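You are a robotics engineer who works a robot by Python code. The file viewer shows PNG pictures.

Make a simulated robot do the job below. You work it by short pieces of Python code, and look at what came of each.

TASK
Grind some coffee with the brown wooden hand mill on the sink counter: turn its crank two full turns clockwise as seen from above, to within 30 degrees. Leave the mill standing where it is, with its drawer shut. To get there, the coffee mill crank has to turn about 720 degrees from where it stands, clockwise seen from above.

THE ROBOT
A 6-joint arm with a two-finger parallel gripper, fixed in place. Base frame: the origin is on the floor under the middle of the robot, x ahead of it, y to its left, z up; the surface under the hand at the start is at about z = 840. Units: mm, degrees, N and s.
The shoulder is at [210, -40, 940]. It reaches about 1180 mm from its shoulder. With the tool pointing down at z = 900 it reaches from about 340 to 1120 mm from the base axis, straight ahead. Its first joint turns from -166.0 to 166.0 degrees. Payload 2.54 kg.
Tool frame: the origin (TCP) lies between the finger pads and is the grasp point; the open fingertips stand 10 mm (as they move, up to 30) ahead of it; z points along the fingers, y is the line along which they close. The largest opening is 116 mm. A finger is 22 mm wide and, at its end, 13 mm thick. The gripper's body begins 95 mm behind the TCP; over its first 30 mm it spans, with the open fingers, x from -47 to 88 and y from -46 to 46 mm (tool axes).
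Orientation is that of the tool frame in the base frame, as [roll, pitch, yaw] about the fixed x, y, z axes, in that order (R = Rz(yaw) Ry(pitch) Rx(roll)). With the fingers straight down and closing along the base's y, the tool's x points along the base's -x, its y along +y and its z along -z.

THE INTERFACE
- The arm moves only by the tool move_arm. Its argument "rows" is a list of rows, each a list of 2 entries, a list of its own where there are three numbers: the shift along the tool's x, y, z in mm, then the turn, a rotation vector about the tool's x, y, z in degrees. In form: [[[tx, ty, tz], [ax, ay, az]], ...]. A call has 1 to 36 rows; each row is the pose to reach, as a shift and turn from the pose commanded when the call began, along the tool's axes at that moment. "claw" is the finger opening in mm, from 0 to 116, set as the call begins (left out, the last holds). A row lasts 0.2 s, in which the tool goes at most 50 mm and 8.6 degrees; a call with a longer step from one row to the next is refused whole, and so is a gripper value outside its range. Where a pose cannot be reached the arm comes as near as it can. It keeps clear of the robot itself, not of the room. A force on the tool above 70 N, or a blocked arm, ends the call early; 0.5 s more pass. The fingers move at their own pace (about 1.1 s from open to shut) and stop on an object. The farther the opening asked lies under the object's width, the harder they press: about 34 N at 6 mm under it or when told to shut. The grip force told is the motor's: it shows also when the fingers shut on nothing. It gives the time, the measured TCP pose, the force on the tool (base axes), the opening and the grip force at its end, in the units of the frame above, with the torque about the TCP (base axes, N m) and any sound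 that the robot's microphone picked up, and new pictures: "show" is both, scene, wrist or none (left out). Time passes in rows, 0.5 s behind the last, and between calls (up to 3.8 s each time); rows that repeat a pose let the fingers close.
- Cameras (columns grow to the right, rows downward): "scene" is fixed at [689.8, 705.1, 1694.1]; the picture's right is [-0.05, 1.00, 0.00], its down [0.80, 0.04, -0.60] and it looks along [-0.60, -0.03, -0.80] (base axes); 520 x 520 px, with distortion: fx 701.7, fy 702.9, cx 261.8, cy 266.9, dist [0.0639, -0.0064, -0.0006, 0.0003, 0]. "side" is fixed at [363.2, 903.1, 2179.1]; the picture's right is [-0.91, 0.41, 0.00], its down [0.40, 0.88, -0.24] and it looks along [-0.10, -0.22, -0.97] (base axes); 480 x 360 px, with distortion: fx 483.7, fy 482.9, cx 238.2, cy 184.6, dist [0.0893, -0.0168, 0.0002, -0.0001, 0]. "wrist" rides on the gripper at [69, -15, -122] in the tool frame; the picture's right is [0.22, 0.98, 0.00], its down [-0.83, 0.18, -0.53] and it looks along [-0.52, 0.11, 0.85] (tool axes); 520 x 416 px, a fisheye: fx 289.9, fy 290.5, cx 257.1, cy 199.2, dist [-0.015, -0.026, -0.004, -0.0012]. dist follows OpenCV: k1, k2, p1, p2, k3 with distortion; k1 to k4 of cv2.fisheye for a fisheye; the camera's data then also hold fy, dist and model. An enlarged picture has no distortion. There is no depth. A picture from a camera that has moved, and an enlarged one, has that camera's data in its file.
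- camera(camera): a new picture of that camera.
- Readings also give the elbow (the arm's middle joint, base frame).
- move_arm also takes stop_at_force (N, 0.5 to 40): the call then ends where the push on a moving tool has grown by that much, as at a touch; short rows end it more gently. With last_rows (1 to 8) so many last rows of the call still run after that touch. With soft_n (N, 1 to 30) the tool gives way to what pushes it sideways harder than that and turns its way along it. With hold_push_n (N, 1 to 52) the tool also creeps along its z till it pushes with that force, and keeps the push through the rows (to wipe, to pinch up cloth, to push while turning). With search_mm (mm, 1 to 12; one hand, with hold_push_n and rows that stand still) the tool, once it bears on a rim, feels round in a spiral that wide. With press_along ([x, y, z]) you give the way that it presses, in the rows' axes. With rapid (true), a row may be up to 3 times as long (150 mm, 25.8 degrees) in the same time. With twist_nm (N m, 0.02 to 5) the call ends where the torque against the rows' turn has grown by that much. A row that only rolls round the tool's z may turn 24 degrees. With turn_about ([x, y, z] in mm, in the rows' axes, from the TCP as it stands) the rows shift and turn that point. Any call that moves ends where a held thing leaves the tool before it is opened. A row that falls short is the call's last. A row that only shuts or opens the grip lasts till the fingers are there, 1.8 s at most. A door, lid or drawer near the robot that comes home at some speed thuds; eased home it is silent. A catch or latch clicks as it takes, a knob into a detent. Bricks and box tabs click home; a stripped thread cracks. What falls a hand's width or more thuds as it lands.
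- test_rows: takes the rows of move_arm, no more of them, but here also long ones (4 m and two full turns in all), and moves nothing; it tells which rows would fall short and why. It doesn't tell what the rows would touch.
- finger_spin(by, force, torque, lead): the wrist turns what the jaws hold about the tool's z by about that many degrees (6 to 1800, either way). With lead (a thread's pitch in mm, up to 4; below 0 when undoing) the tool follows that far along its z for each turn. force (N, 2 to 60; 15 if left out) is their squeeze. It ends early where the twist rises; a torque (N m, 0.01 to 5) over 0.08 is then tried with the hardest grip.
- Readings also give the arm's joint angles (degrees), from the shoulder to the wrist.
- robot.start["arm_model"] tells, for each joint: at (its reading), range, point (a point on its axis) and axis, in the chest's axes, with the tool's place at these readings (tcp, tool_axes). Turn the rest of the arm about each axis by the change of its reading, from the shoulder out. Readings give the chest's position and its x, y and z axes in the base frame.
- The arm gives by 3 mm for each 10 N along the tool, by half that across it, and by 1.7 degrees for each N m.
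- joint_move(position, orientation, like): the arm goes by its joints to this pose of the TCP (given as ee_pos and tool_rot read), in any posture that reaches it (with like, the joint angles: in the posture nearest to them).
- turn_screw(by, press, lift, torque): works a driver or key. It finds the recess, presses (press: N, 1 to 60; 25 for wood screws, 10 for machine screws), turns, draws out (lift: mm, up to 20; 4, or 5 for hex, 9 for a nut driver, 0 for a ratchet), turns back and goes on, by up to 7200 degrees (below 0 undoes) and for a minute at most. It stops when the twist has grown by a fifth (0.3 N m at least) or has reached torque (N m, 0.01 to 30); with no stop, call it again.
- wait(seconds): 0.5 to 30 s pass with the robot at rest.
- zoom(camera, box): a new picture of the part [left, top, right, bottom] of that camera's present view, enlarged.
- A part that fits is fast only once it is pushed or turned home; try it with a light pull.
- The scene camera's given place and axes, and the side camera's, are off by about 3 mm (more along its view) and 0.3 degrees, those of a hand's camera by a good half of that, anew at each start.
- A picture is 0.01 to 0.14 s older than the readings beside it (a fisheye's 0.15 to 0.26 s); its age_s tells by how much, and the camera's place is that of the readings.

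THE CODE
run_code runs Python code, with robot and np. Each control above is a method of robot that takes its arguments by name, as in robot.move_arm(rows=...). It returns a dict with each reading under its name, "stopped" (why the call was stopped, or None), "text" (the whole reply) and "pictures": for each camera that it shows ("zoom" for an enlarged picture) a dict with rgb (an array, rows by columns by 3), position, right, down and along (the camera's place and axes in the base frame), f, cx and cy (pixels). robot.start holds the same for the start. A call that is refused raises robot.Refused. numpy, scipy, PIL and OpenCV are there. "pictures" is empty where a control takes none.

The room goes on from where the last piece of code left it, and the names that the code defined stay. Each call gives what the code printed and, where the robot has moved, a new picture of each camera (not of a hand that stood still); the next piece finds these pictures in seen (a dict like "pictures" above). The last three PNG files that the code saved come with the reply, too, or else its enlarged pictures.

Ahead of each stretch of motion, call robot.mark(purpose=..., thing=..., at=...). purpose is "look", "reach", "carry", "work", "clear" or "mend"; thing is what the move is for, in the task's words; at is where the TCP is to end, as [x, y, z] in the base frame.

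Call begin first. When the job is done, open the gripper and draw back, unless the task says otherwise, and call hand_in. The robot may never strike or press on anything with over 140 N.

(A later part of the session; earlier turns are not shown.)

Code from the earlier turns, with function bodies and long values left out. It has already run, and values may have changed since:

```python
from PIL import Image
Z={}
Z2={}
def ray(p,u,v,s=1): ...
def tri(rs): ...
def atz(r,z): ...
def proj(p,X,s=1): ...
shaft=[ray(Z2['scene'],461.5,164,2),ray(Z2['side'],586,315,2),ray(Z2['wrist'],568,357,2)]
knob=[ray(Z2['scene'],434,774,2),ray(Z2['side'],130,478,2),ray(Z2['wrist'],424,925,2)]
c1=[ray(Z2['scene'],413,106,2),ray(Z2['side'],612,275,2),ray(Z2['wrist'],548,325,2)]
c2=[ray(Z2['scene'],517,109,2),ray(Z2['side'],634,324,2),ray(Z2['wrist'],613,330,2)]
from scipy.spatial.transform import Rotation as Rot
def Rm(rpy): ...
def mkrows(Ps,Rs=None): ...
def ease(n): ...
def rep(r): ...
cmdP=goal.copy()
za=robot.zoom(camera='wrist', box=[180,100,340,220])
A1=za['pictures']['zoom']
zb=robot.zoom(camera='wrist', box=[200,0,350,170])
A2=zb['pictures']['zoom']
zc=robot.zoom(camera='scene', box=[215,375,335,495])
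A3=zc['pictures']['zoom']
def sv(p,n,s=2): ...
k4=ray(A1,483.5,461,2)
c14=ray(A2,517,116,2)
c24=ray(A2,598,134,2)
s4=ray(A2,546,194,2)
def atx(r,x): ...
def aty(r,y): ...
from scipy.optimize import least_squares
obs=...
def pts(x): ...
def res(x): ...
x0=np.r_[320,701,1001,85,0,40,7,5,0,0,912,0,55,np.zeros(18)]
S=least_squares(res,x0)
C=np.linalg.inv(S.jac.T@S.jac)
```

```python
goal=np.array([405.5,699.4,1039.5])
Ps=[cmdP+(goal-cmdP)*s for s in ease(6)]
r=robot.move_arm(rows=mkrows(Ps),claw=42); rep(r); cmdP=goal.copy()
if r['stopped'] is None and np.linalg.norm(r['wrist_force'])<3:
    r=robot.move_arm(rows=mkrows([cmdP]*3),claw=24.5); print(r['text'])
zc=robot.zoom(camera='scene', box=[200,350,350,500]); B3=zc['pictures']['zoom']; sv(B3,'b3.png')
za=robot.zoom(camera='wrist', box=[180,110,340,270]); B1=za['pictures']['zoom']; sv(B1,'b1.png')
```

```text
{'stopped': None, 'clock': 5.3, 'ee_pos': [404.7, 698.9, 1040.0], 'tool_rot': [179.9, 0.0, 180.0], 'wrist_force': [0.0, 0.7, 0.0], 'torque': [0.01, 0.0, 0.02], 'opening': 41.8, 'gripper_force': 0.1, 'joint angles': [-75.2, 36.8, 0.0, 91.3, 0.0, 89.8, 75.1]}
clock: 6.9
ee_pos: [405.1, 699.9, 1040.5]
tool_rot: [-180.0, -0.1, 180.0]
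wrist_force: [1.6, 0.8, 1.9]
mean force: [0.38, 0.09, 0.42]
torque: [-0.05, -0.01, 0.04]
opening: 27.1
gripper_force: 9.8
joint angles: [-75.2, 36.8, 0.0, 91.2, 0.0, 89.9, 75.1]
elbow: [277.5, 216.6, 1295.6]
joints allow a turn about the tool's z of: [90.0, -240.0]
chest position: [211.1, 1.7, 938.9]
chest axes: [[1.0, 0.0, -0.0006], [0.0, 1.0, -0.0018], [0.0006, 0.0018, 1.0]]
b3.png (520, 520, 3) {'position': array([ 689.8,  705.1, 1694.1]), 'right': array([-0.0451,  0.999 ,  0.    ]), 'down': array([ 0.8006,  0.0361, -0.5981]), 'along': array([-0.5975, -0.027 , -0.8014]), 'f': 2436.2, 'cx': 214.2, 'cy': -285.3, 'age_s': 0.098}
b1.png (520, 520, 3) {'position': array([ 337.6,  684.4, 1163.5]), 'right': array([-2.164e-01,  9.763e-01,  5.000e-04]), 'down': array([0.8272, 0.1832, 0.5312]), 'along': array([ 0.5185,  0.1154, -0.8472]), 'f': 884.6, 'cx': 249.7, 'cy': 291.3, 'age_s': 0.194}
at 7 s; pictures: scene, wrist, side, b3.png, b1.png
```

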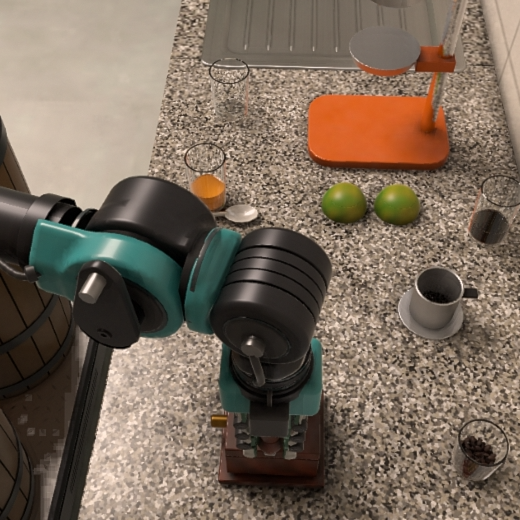

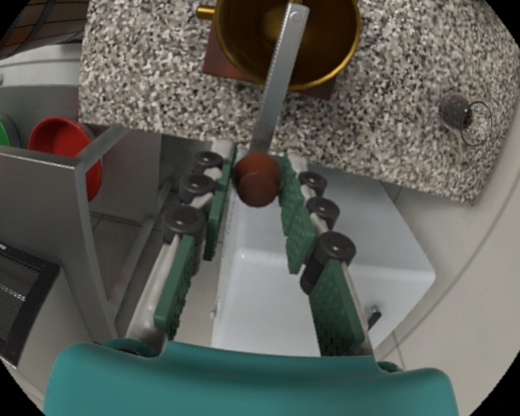

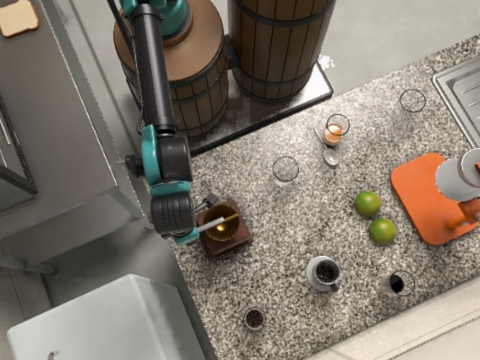

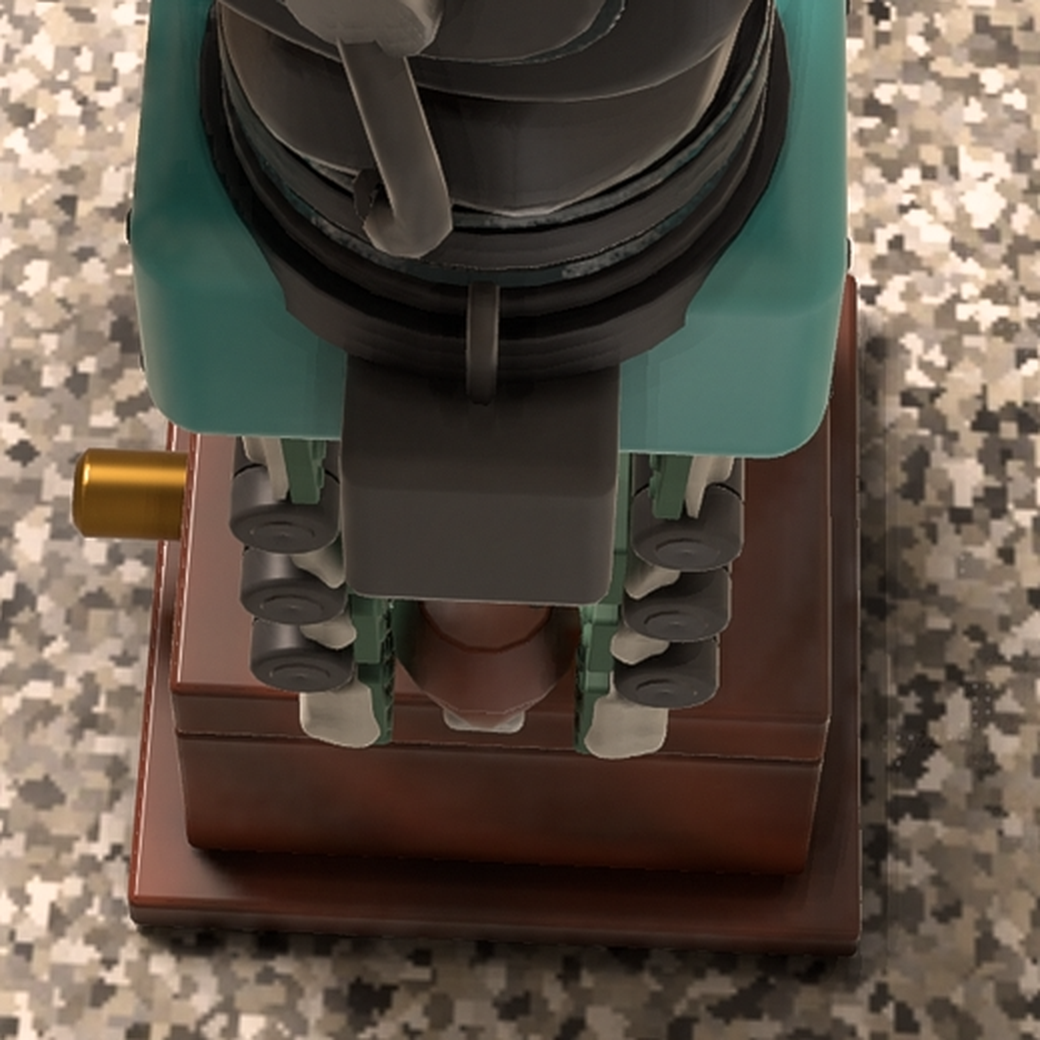

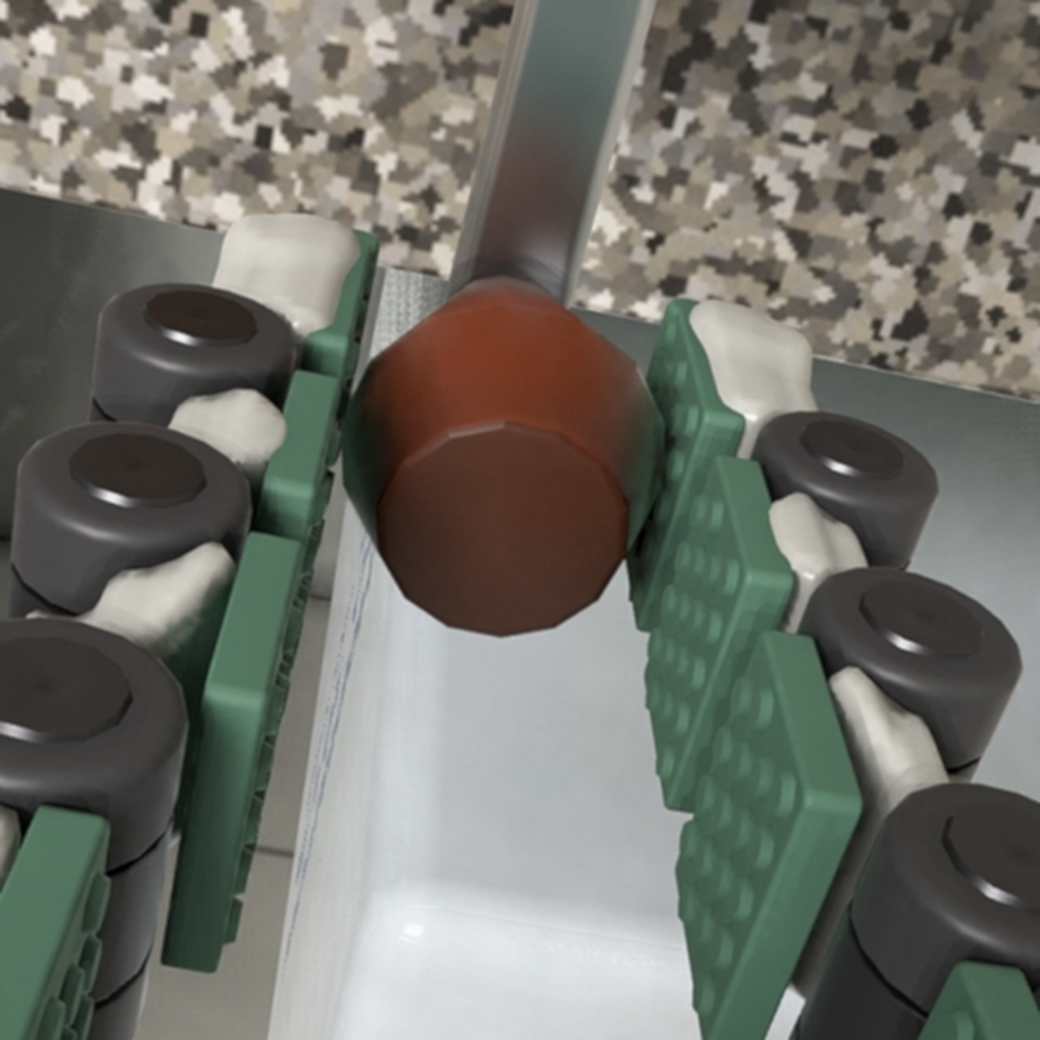

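```python
RC=85.6
C0=cmdP-np.array([RC,0,0])
def cp(a): 
    a=np.radians(a); return C0+RC*np.array([np.cos(a),-np.sin(a),0])
robot.mark(purpose='work',thing='coffee mill crank',at=cmdP.tolist())
Ps=[cp(a) for a in np.linspace(0,25,9)[1:]]
r=robot.move_arm(rows=mkrows(Ps),stop_at_force=12); print(r['text'])
if r['stopped'] is None: cmdP=Ps[-1].copy(); ang=25
zc=robot.zoom(camera='scene', box=[200,350,350,500]); B3b=zc['pictures']['zoom']; sv(B3b,'b3.png')
za=robot.zoom(camera='wrist', box=[180,110,340,270]); B1b=za['pictures']['zoom']; sv(B1b,'b1.png')
```

```text
clock: 8.9
ee_pos: [397.1, 662.3, 1040.1]
tool_rot: [179.9, 0.0, 179.8]
wrist_force: [0.2, 2.7, -0.4]
torque: [0.09, -0.05, -0.1]
opening: 26.7
gripper_force: 9.9
joint angles: [-75.1, 31.3, 0.0, 94.7, 0.0, 89.8, 75.2]
elbow: [270.9, 181.9, 1320.0]
joints allow a turn about the tool's z of: [90.0, -240.0]
chest position: [211.1, 1.7, 938.9]
chest axes: [[1.0, 0.0, -0.0006], [0.0, 1.0, -0.0019], [0.0006, 0.0019, 1.0]]
b3.png (520, 520, 3) {'position': array([ 689.8,  705.1, 1694.1]), 'right': array([-0.0451,  0.999 ,  0.    ]), 'down': array([ 0.8006,  0.0361, -0.5981]), 'along': array([-0.5975, -0.027 , -0.8014]), 'f': 2436.2, 'cx': 214.2, 'cy': -285.3, 'age_s': 0.071}
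b1.png (520, 520, 3) {'position': array([ 329.1,  648.8, 1162.6]), 'right': array([-2.127e-01,  9.771e-01,  9.000e-04]), 'down': array([0.8258, 0.1793, 0.5347]), 'along': array([ 0.5223,  0.1145, -0.8451]), 'f': 884.6, 'cx': 249.7, 'cy': 291.3, 'age_s': 0.2}
at 9 s; pictures: scene, wrist, side, b3.png, b1.png
```

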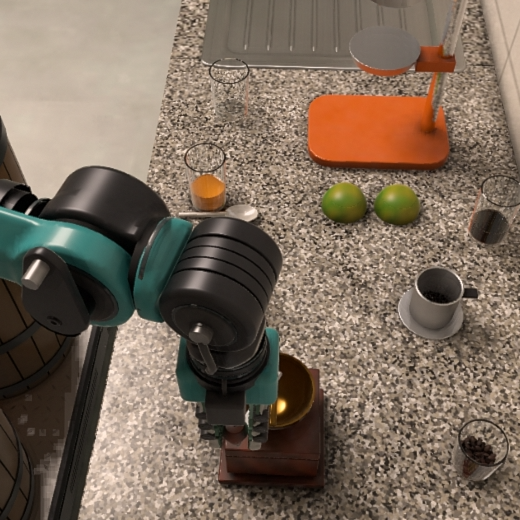

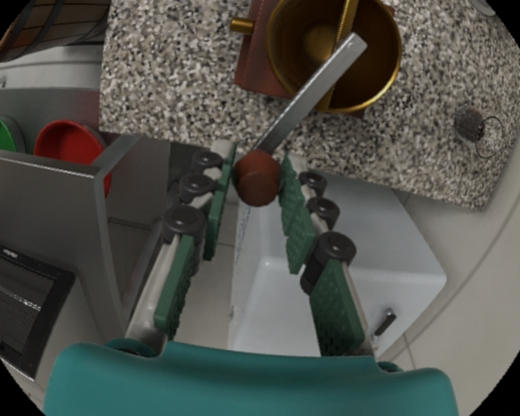

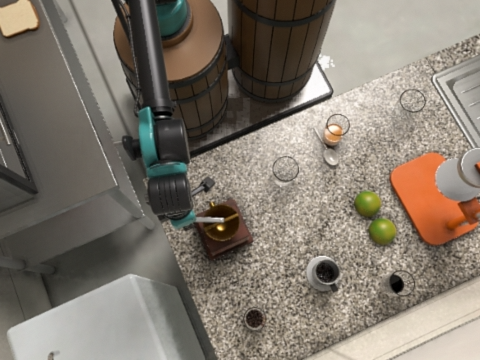

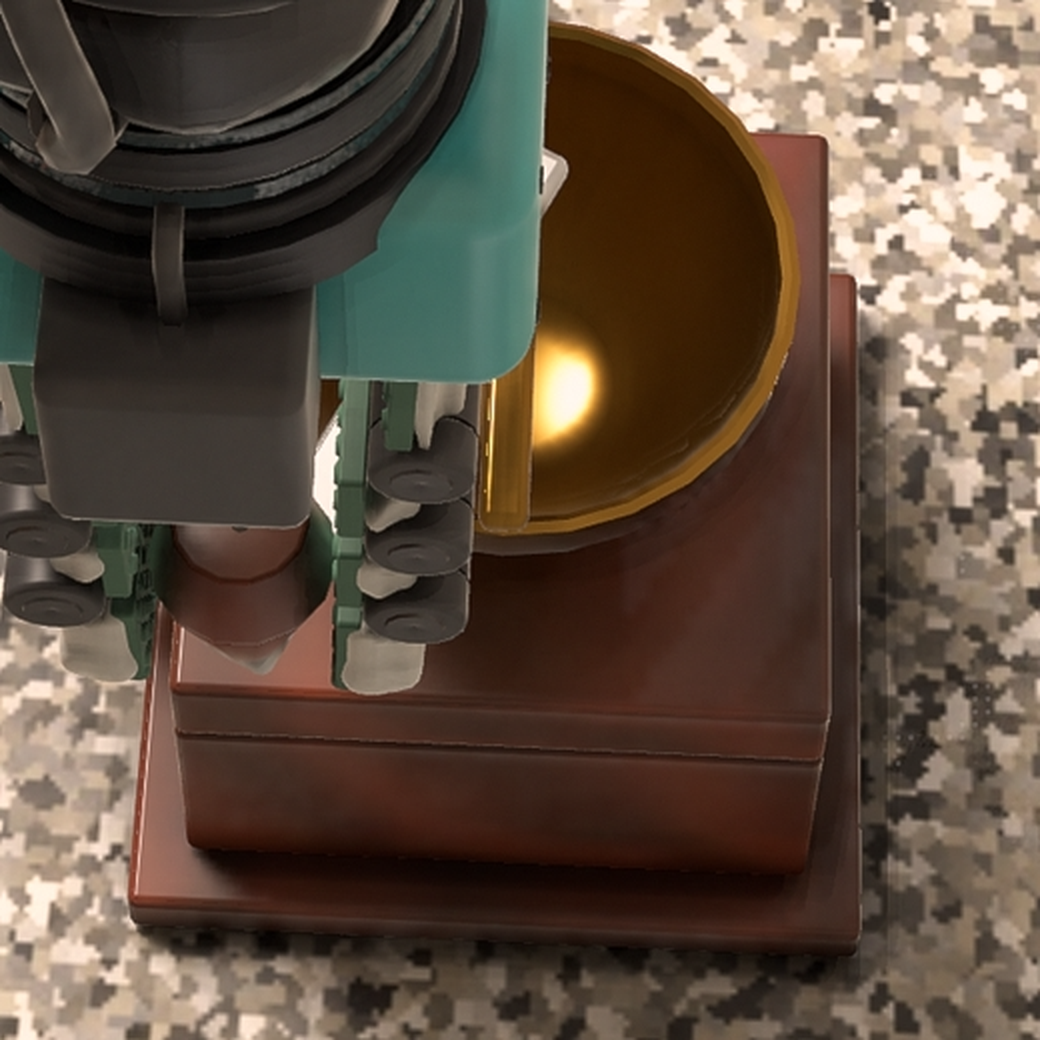

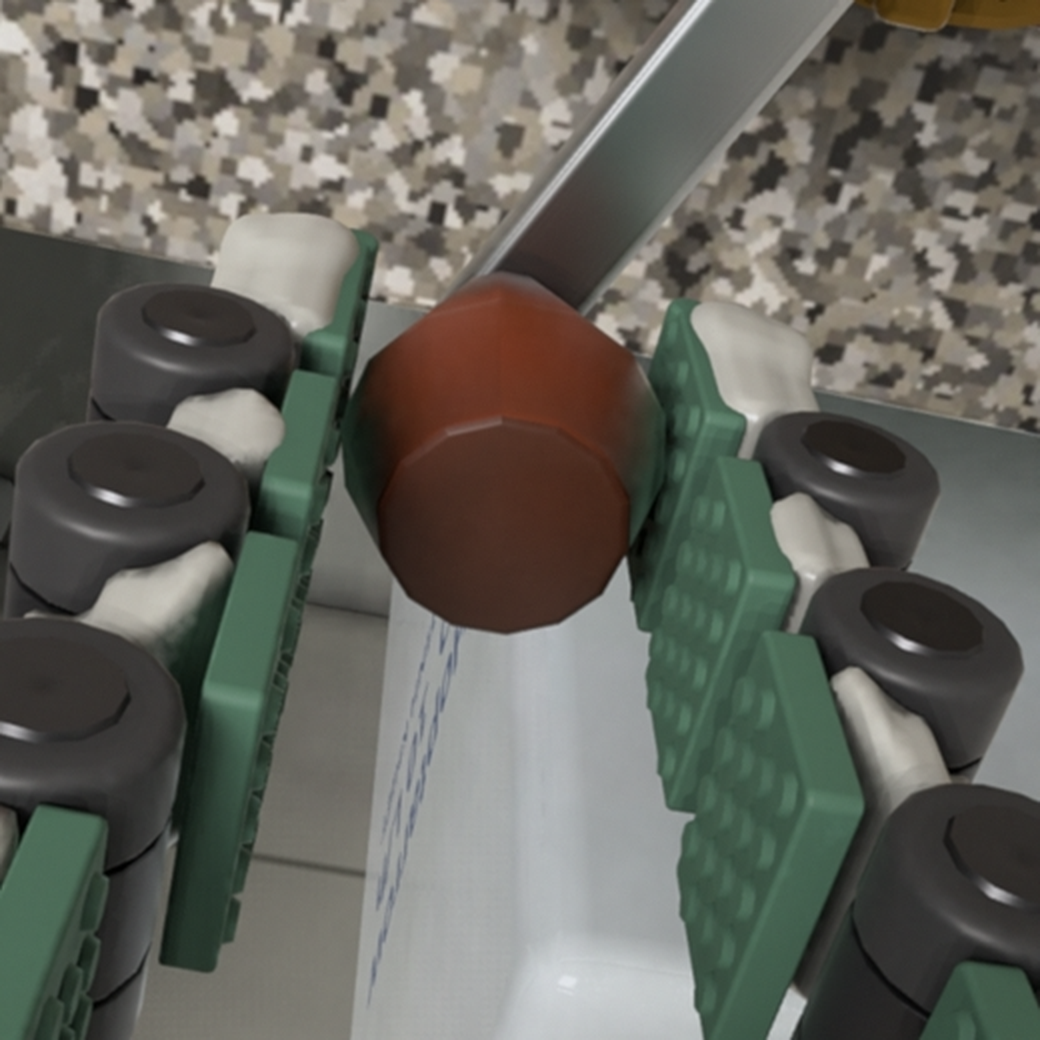

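```python
def arc(a0,a1,n=36):
    w=np.ones(n); w[0]=w[-1]=0.45; w[1]=w[-2]=0.85
    return a0+(a1-a0)*np.cumsum(w)/w.sum()
def turn(a1,n=36,**k):
    global cmdP,ang
    Ps=[cp(a) for a in arc(ang,a1,n)]
    r=robot.move_arm(rows=mkrows(Ps),**k); rep(r)
    if r['stopped'] is None: cmdP=Ps[-1].copy(); ang=a1; print('cmd',cmdP.round(1))
    else: print(r['text'])
    return r
def look():
    global L1,L3
    L3=robot.zoom(camera='scene', box=[200,350,350,500])['pictures']['zoom']; Image.fromarray(L3['rgb']).resize((1040,1040),Image.LANCZOS).save('b3.png')
    L1=robot.zoom(camera='wrist', box=[180,110,340,270])['pictures']['zoom']; Image.fromarray(L1['rgb']).resize((1040,1040),Image.LANCZOS).save('b1.png')
r=turn(200); look()
```

```text
{'stopped': None, 'clock': 16.4, 'ee_pos': [238.2, 727.5, 1041.4], 'tool_rot': [-179.8, -0.4, -179.9], 'wrist_force': [-5.6, -1.4, -1.7], 'torque': [-0.05, 0.06, -0.1], 'opening': 26.7, 'gripper_force': 9.6, 'joint angles': [-87.9, 37.6, 0.0, 90.6, 0.3, 90.1, 87.8]}
cmd [ 239.5  728.7 1039.5]
at 16 s; pictures: scene, wrist, side, b3.png, b1.png
```

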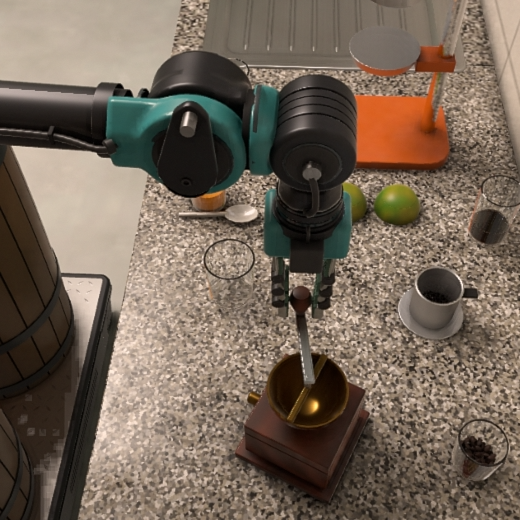

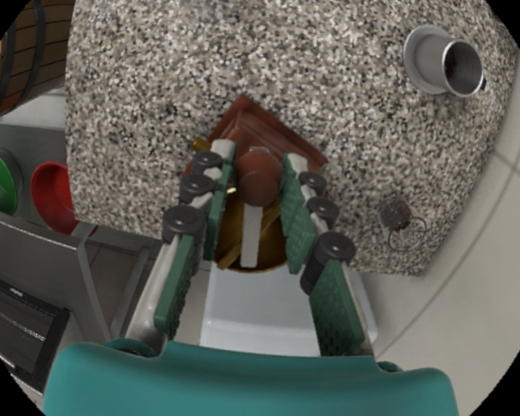

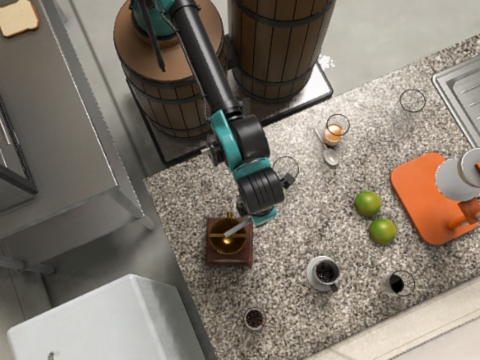

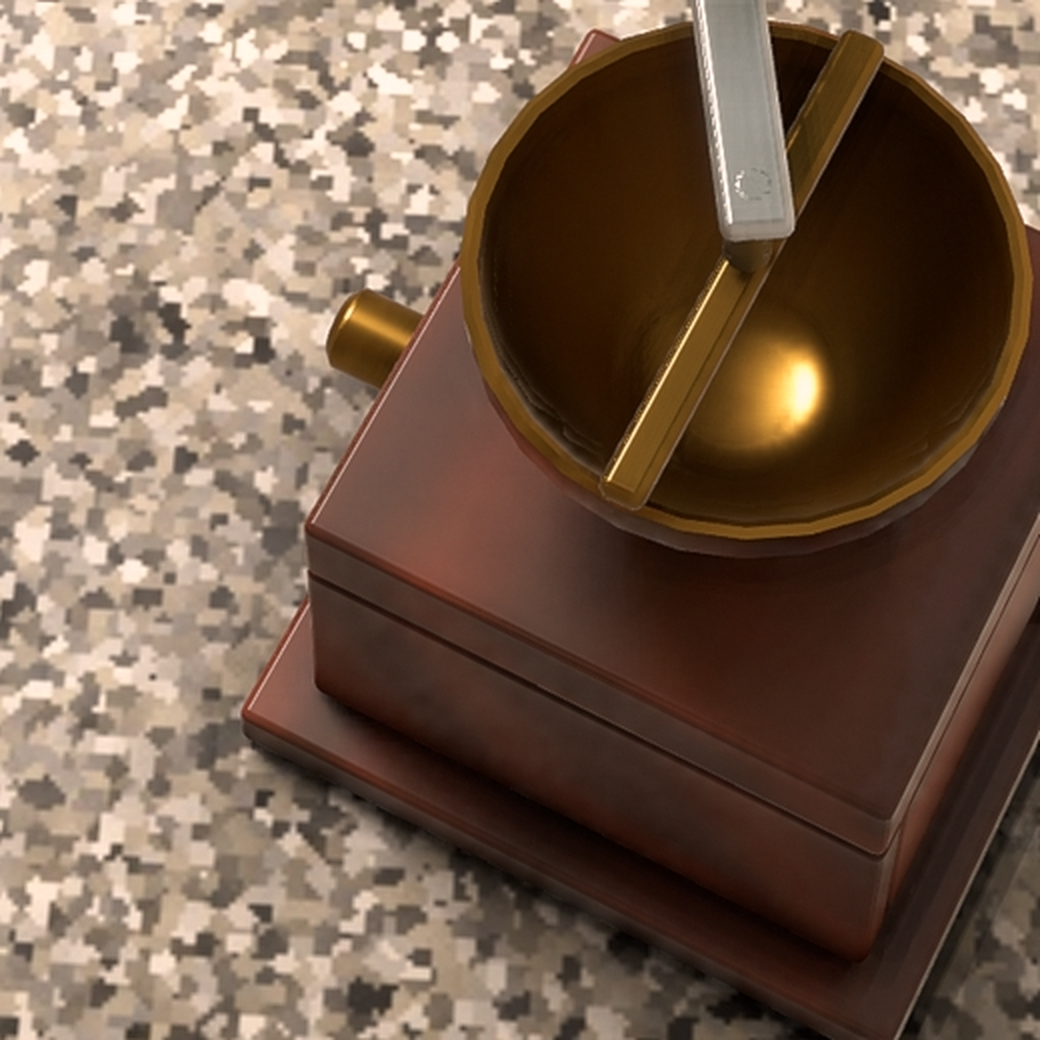

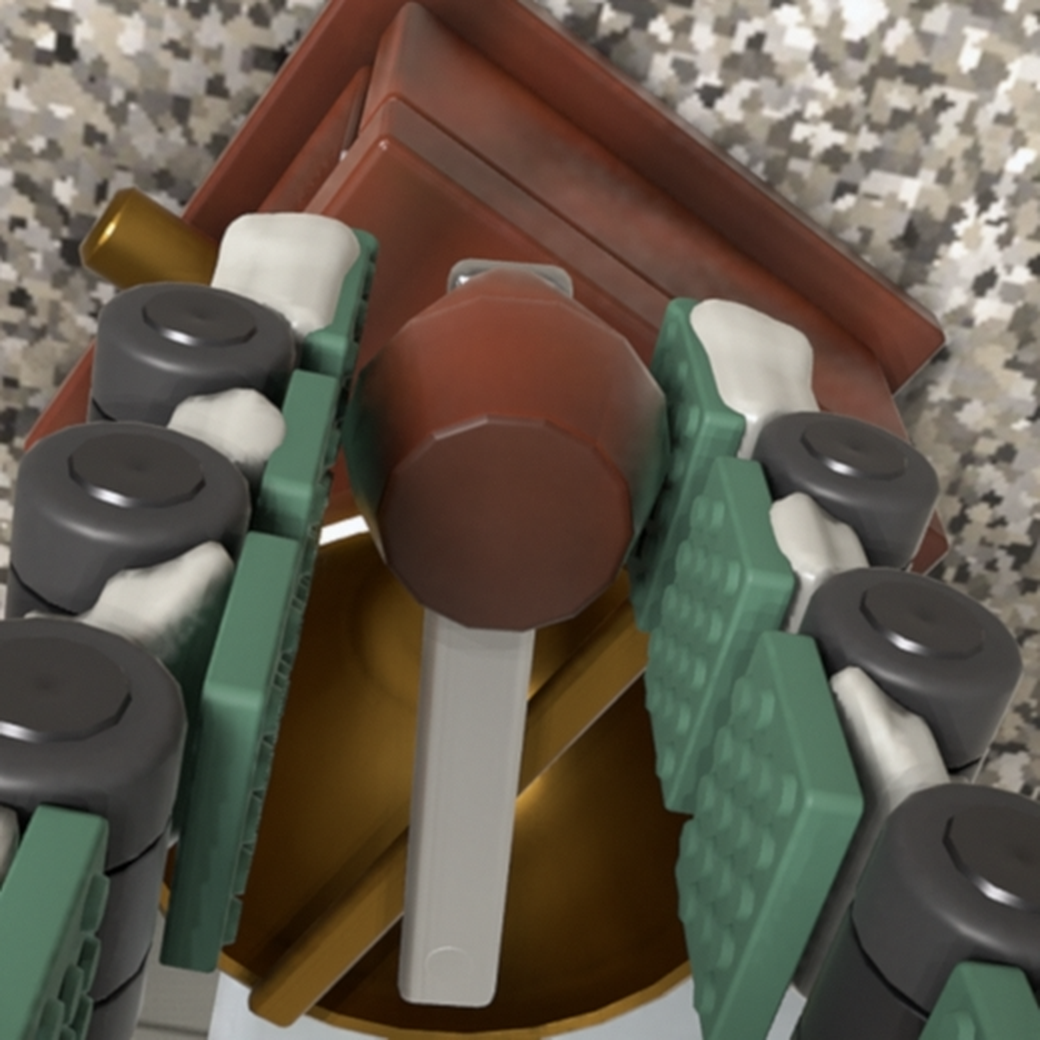

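```python
r=robot.wait(seconds=1.0); print(r['text'])
D1=robot.zoom(camera='scene', box=[215,330,390,505])['pictures']['zoom']; sv(D1,'d1.png')
D2=robot.zoom(camera='side', box=[185,200,281,272])['pictures']['zoom']; sv(D2,'d2.png')
D3=robot.zoom(camera='wrist', box=[160,80,360,280])['pictures']['zoom']; sv(D3,'d3.png')
```

```text
clock: 17.4
ee_pos: [238.1, 727.7, 1041.3]
tool_rot: [-179.8, -0.3, -179.9]
wrist_force: [-4.6, -1.0, -2.2]
mean force: [-5.12, -1.48, -1.68]
torque: [-0.06, 0.0, -0.04]
opening: 26.7
gripper_force: 9.2
joint angles: [-87.9, 37.6, 0.0, 90.6, 0.2, 90.1, 87.8]
elbow: [221.8, 234.6, 1292.5]
chest position: [210.8, 1.8, 938.9]
chest axes: [[1.0, 0.0, -0.0003], [0.0, 1.0, -0.0019], [0.0003, 0.0019, 1.0]]
d1.png (520, 520, 3) {'position': array([ 689.8,  705.1, 1694.1]), 'right': array([-0.0451,  0.999 ,  0.    ]), 'down': array([ 0.8006,  0.0361, -0.5981]), 'along': array([-0.5975, -0.027 , -0.8014]), 'f': 2088.7, 'cx': 139.2, 'cy': -185.1, 'age_s': 0.097}
d2.png (358, 480, 3) {'position': array([ 363.2,  903.1, 2179.1]), 'right': array([-0.9104,  0.4136,  0.    ]), 'down': array([ 0.4015,  0.8837, -0.2407]), 'along': array([-0.0995, -0.2191, -0.9706]), 'f': 2410.1, 'cx': 265.7, 'cy': -76.7, 'age_s': 0.065}
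d3.png (520, 520, 3) {'position': array([ 168.8,  712.7, 1162.5]), 'right': array([-0.216 ,  0.9764, -0.0016]), 'down': array([0.8281, 0.1839, 0.5296]), 'along': array([ 0.5174,  0.1131, -0.8483]), 'f': 674.8, 'cx': 251.5, 'cy': 313.6, 'age_s': 0.193}
at 17 s; pictures: scene, wrist, side, d1.png, d2.png, d3.png
```

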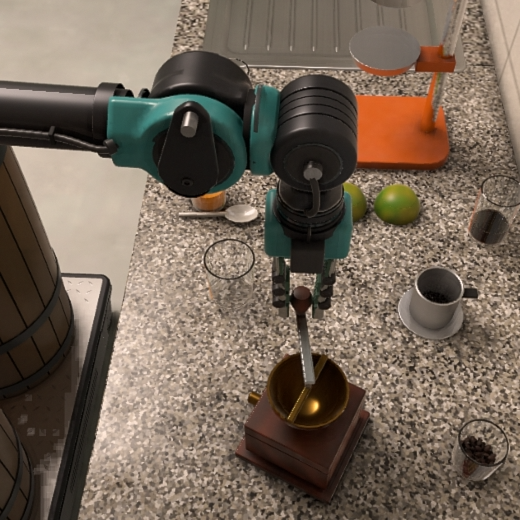

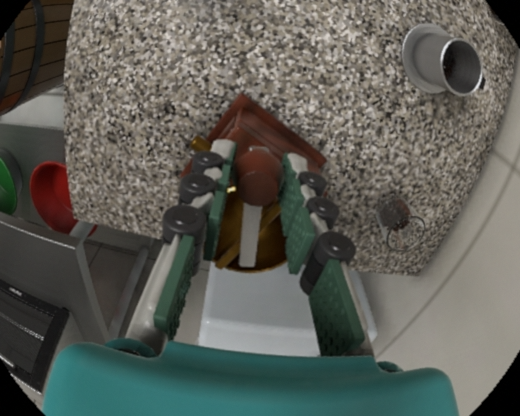

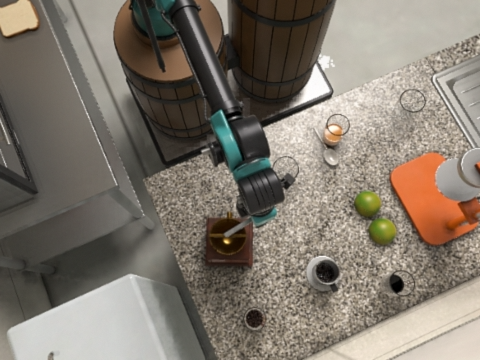

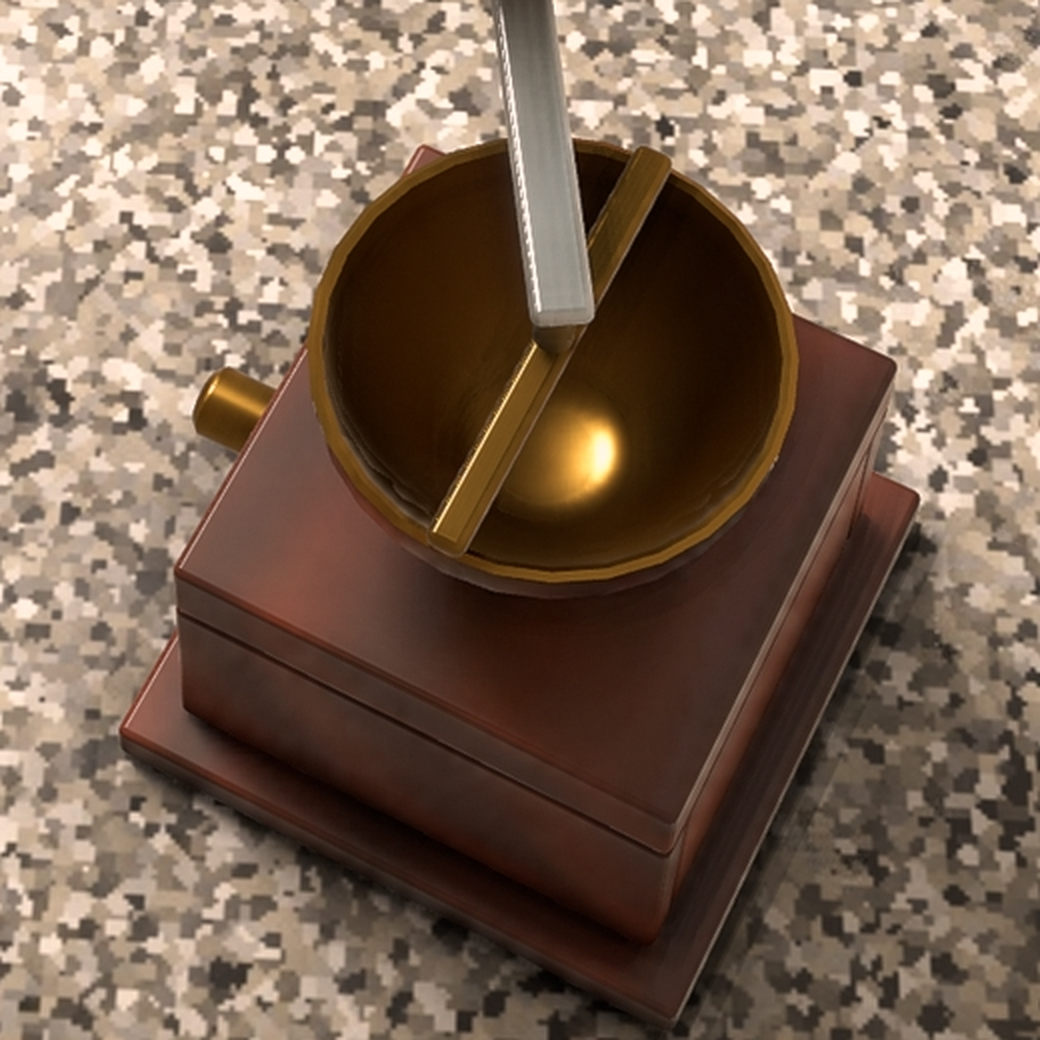

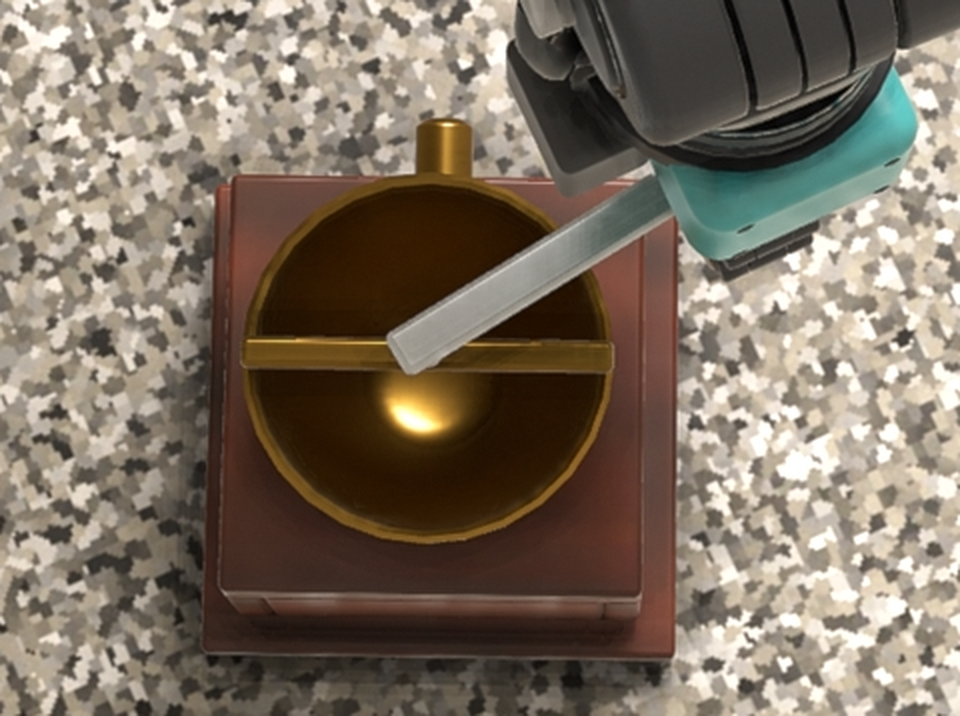

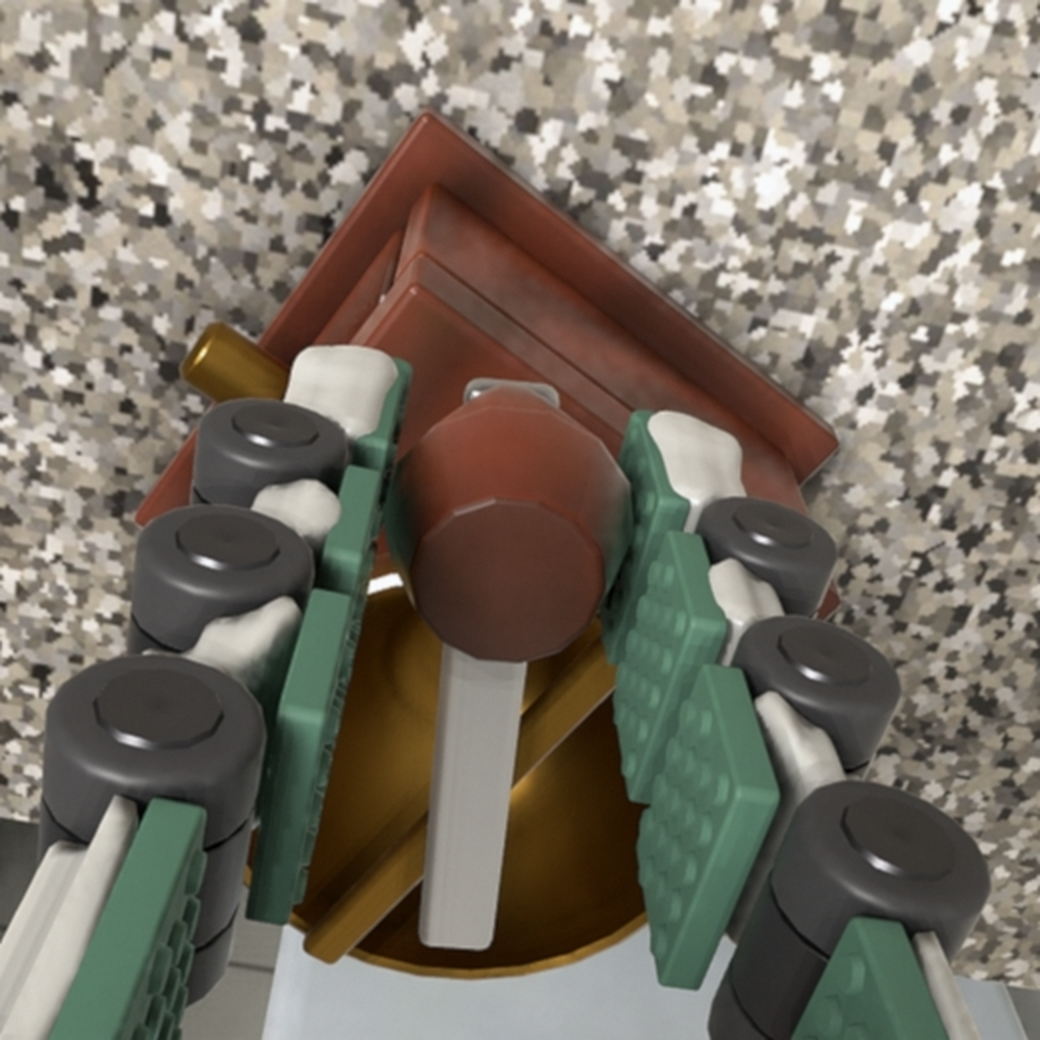

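```python
def cor(p,c):
    d=S.x[13+6*c:19+6*c];Rr=Rot.from_rotvec(np.radians(d[3:])).as_matrix()
    q=dict(p);q['position']=p['position']+d[:3]
    for a in('right','down','along'):q[a]=Rr@p[a]
    return q
def at(p,c,u,v,z,s=2): return atz(ray(cor(p,c),u,v,s),z)
print('shaft scene',at(L3,0,753,184,1002.6).round(1), 'orig',at(Z2['scene'],0,461.5,164,1002.6).round(1))
for nm,p,c,uv,s in [('side now',D2,1,[(234,176),(642,184),(640,596),(218,590)],2),('scene now',D1,0,[(175,570),(674,822),(896,362)],2),('side orig',Z['side'],1,[(142,121),(290,55),(357,202),(207,273)],1),('scene orig',Z['scene'],0,[(110,358),(407,374),(407,110)],1)]:
    Q=np.array([at(p,c,u,v,918.9,s) for u,v in uv])
    print(nm,Q.round(1).tolist(),'centre',((Q[0]+Q[2])/2).round(1),[np.degrees(np.arctan2(*(Q[i+1]-Q[i])[1::-1])).round(1) for i in range(len(Q)-1)])
a=at(D2,1,400,356,1002.6);b=at(D2,1,660,198,1002.6);print(a,b,np.degrees(np.arctan2(*(b-a)[1::-1])))
print('knob in hand then/now',at(B1,2,503,528,1041.9).round(1),at(L1,2,507,524,1041.9).round(1))
print('base corners',at(D1,0,121,733,850).round(1),at(D1,0,674,1019,850).round(1),at(D1,0,920,495,850).round(1))
```

```text
shaft scene [ 318.2  737.9 1002.6] orig [ 319.4  700.1 1002.6]
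side now [[344.1, 665.9, 918.9], [246.4, 712.7, 918.9], [292.3, 810.9, 918.9], [391.5, 764.1, 918.9]] centre [318.2 738.4 918.9] [np.float64(154.4), np.float64(65.0), np.float64(-25.2)]
scene now [[342.6, 666.4, 918.9], [389.6, 765.3, 918.9], [290.0, 811.7, 918.9]] centre [316.3 739.1 918.9] [np.float64(64.6), np.float64(155.0)]
side orig [[372.5, 646.3, 918.9], [264.7, 646.1, 918.9], [265.2, 754.4, 918.9], [373.6, 756.2, 918.9]] centre [318.9 700.4 918.9] [np.float64(-179.9), np.float64(89.7), np.float64(0.9)]
scene orig [[371.9, 645.7, 918.9], [372.9, 754.9, 918.9], [263.9, 755.0, 918.9]] centre [317.9 700.4 918.9] [np.float64(89.5), np.float64(180.0)]
[ 326.19522125  739.57669142 1002.6       ] [ 251.60102788  730.34497307 1002.6       ] -172.94499268036844
knob in hand then/now [ 406.4  700.1 1041.9] [ 236.4  728.  1041.9]
base corners [349.4 653.9 850. ] [404.4 770.3 850. ] [286.9 825.1 850. ]
at 17 s; pictures: none, as the robot has not moved
```

```python
E1=robot.zoom(camera='scene', box=[245,275,365,395])['pictures']['zoom']; sv(E1,'e1.png')
print(proj(cor(E1,0),[238.1,727.7,1041.9],2),proj(cor(E1,0),[233,727.7,1041.9],2),proj(cor(E1,0),[318.2,737.9,1002.6],2))
print({a:b for a,b in L1.items() if a!='rgb'})
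```

```text
e1.png (520, 520, 3) {'position': array([ 689.8,  705.1, 1694.1]), 'right': array([-0.0451,  0.999 ,  0.    ]), 'down': array([ 0.8006,  0.0361, -0.5981]), 'along': array([-0.5975, -0.027 , -0.8014]), 'f': 3044.4, 'cx': 72.8, 'cy': -34.6, 'age_s': 0.097}
[493.02803294 179.10964731] [493.5688469  146.94287661] [550.70185188 873.78417975]
{'position': array([ 169. ,  712.6, 1162.6]), 'right': array([-0.2158,  0.9764, -0.0014]), 'down': array([0.8288, 0.1839, 0.5285]), 'along': array([ 0.5163,  0.1129, -0.849 ]), 'f': 884.6, 'cx': 249.7, 'cy': 291.3, 'age_s': 0.19}
at 17 s; pictures: e1.png
```

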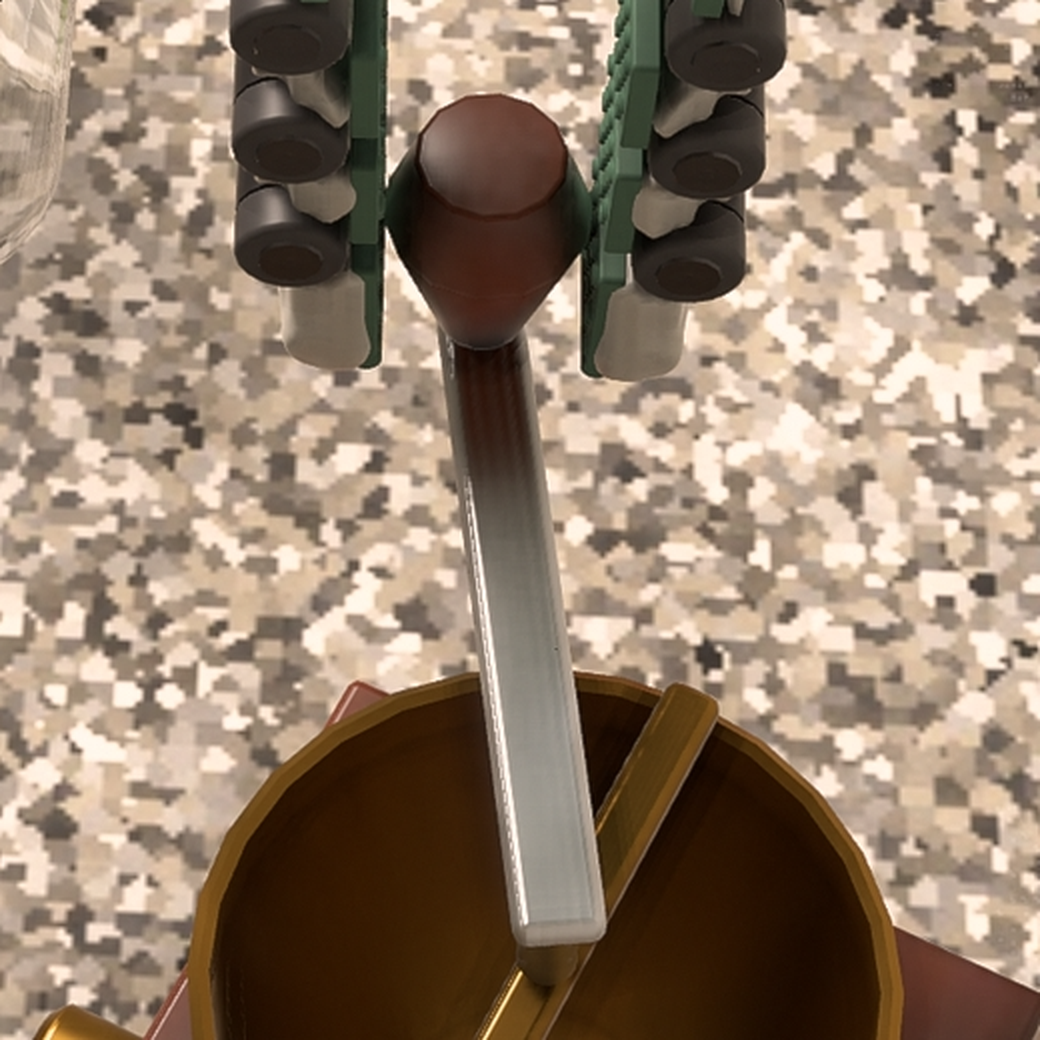

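```python
import cv2
def ortho(p,x0,x1,y0,y1,z=840,res=0.5):
    xs=np.arange(x0,x1,res);ys=np.arange(y0,y1,res)
    X,Y=np.meshgrid(xs,ys,indexing='ij')
    V=np.stack([X,Y,np.full_like(X,z)],-1)-p['position']
    d=V@p['along'];u=p['cx']+p['f']*(V@p['right'])/d;v=p['cy']+p['f']*(V@p['down'])/d
    g=cv2.cvtColor(p['rgb'],cv2.COLOR_RGB2GRAY).astype(np.float32)
    im=cv2.remap(g,u.astype(np.float32),v.astype(np.float32),cv2.INTER_LINEAR,borderValue=0)
    m=(u>1)&(v>1)&(u<g.shape[1]-2)&(v<g.shape[0]-2)&(d>0)
    return im,m
refs=[]
for box in ([185,235,305,325],[185,160,305,250],[265,230,385,320],[150,190,270,280],[265,280,385,360]):
    refs.append(robot.zoom(camera='side',box=box)['pictures']['zoom'])
def shifts(pw,pr,z=840):
    x0,x1,y0,y1=100,460,520,960
    a,ma=ortho(pw,x0,x1,y0,y1,z);b,mb=ortho(pr,x0,x1,y0,y1,z)
    a=cv2.GaussianBlur(a,(0,0),1.2);b=cv2.GaussianBlur(b,(0,0),1.0)
    out=[];H=26;W=20
    for i in range(H+W,a.shape[0]-H-W,30):
        for j in range(H+W,a.shape[1]-H-W,30):
            if not(ma[i-H:i+H,j-H:j+H].all() and mb[i-H-W:i+H+W,j-H-W:j+H+W].all()):continue
            t=a[i-H:i+H,j-H:j+H]
            if t.std()<12: continue
            c=cv2.matchTemplate(b[i-H-W:i+H+W,j-H-W:j+H+W],t,cv2.TM_CCOEFF_NORMED)
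            k=np.unravel_index(c.argmax(),c.shape)
            if c.max()>0.8 and 0<k[0]<2*W and 0<k[1]<2*W:
                f=lambda m,o,p:(m-p)/(2*(m-2*o+p))
                di=k[0]-W+f(c[k[0]-1,k[1]],c[k],c[k[0]+1,k[1]]);dj=k[1]-W+f(c[k[0],k[1]-1],c[k],c[k[0],k[1]+1])
                out.append([x0+i*.5,y0+j*.5,di*.5,dj*.5,c.max()])
    return out
Wn=robot.zoom(camera='wrist', box=[100,0,440,270])['pictures']['zoom']
for nm,pw in [('start',Z['wrist']),('hoverA1',A1),('hoverA2',A2),('grip',B1),('25',B1b),('200 L1',L1),('200 D3',D3),('200 wide',Wn)]:
    o=[]
    for pr in refs+[Z['side']]: o+=shifts(cor(pw,2),cor(pr,1))
    o=np.array(o)
    if len(o): print(nm,len(o),'at',o[:,:2].mean(0).round(0),'true-nominal',np.median(o[:,2:4],0).round(2),'sd',o[:,2:4].std(0).round(2))
    else: print(nm,'none')
```

```text
start 125 at [344. 645.] true-nominal [-0.65  0.3 ] sd [0.77 0.62]
hoverA1 24 at [418. 731.] true-nominal [-0.07 -0.11] sd [0.06 0.08]
hoverA2 90 at [379. 728.] true-nominal [-0.03 -0.17] sd [2.39 2.8 ]
grip 6 at [423. 763.] true-nominal [-1.07 -1.18] sd [0.06 0.09]
25 7 at [423. 740.] true-nominal [-1.17  0.12] sd [0.05 0.08]
200 L1 26 at [272. 775.] true-nominal [-0.1  -2.35] sd [1.8  1.21]
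200 D3 114 at [282. 753.] true-nominal [ 0.18 -0.26] sd [0.4  0.74]
200 wide 390 at [262. 751.] true-nominal [ 0.25 -0.09] sd [0.53 1.01]
at 17 s; pictures: 038_zoom.png, 039_zoom.png, 040_zoom.png
```

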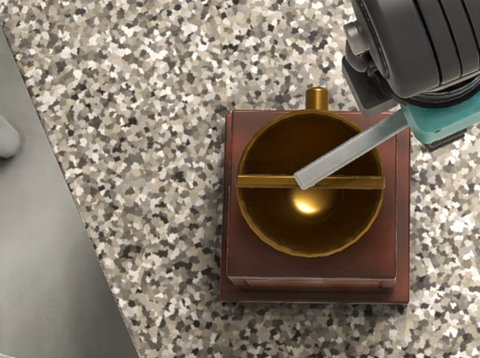

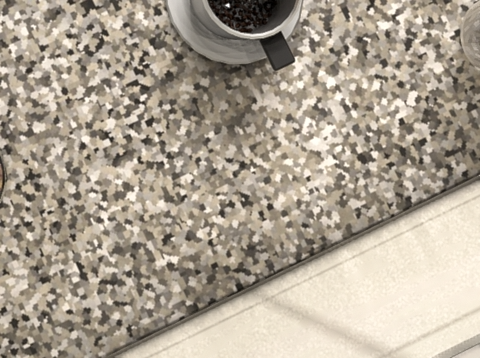

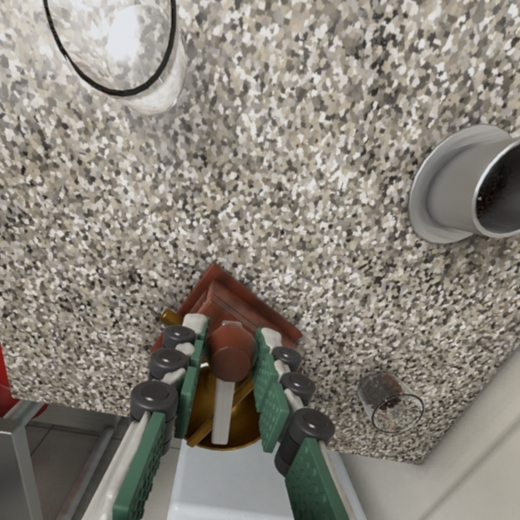

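```python
robot.mark(purpose='mend',thing='coffee mill crank',at=[235,728,1038])
u=np.array([-0.9925,-0.122,0])
goal=cmdP+3.5*u
Ps=[cmdP+(goal-cmdP)*s for s in (0.5,1,1,1,1,1,1,1)]
r=robot.move_arm(rows=mkrows(Ps),claw=20,hold_push_n=12); print(r['text'])
cmdP=goal.copy()
E2=robot.zoom(camera='scene', box=[245,275,365,395])['pictures']['zoom']; sv(E2,'e1.png')
D1b=robot.zoom(camera='scene', box=[215,330,390,505])['pictures']['zoom']; sv(D1b,'d1.png')
D2b=robot.zoom(camera='side', box=[185,200,281,272])['pictures']['zoom']; sv(D2b,'d2.png')
```

```text
clock: 19.2
ee_pos: [236.3, 726.2, 1039.9]
tool_rot: [179.7, 0.2, -179.8]
wrist_force: [2.3, 0.8, 12.4]
mean force: [1.47, 1.21, 12.47]
torque: [0.12, 0.04, 0.02]
opening: 26.7
gripper_force: 32.2
joint angles: [-88.1, 37.3, 0.0, 91.1, -0.1, 89.7, 87.9]
elbow: [218.1, 229.2, 1292.8]
joints allow a turn about the tool's z of: [80.0, -260.0]
chest position: [210.9, 1.3, 938.9]
chest axes: [[1.0, 0.0, -0.0004], [0.0, 1.0, -0.0014], [0.0004, 0.0014, 1.0]]
e1.png (520, 520, 3) {'position': array([ 689.8,  705.1, 1694.1]), 'right': array([-0.0451,  0.999 ,  0.    ]), 'down': array([ 0.8006,  0.0361, -0.5981]), 'along': array([-0.5975, -0.027 , -0.8014]), 'f': 3044.4, 'cx': 72.8, 'cy': -34.6, 'age_s': 0.069}
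d1.png (520, 520, 3) {'position': array([ 689.8,  705.1, 1694.1]), 'right': array([-0.0451,  0.999 ,  0.    ]), 'down': array([ 0.8006,  0.0361, -0.5981]), 'along': array([-0.5975, -0.027 , -0.8014]), 'f': 2088.7, 'cx': 139.2, 'cy': -185.1, 'age_s': 0.069}
d2.png (358, 480, 3) {'position': array([ 363.2,  903.1, 2179.1]), 'right': array([-0.9104,  0.4136,  0.    ]), 'down': array([ 0.4015,  0.8837, -0.2407]), 'along': array([-0.0995, -0.2191, -0.9706]), 'f': 2410.1, 'cx': 265.7, 'cy': -76.7, 'age_s': 0.07}
at 19 s; pictures: scene, wrist, side, e1.png, d1.png, d2.png
```

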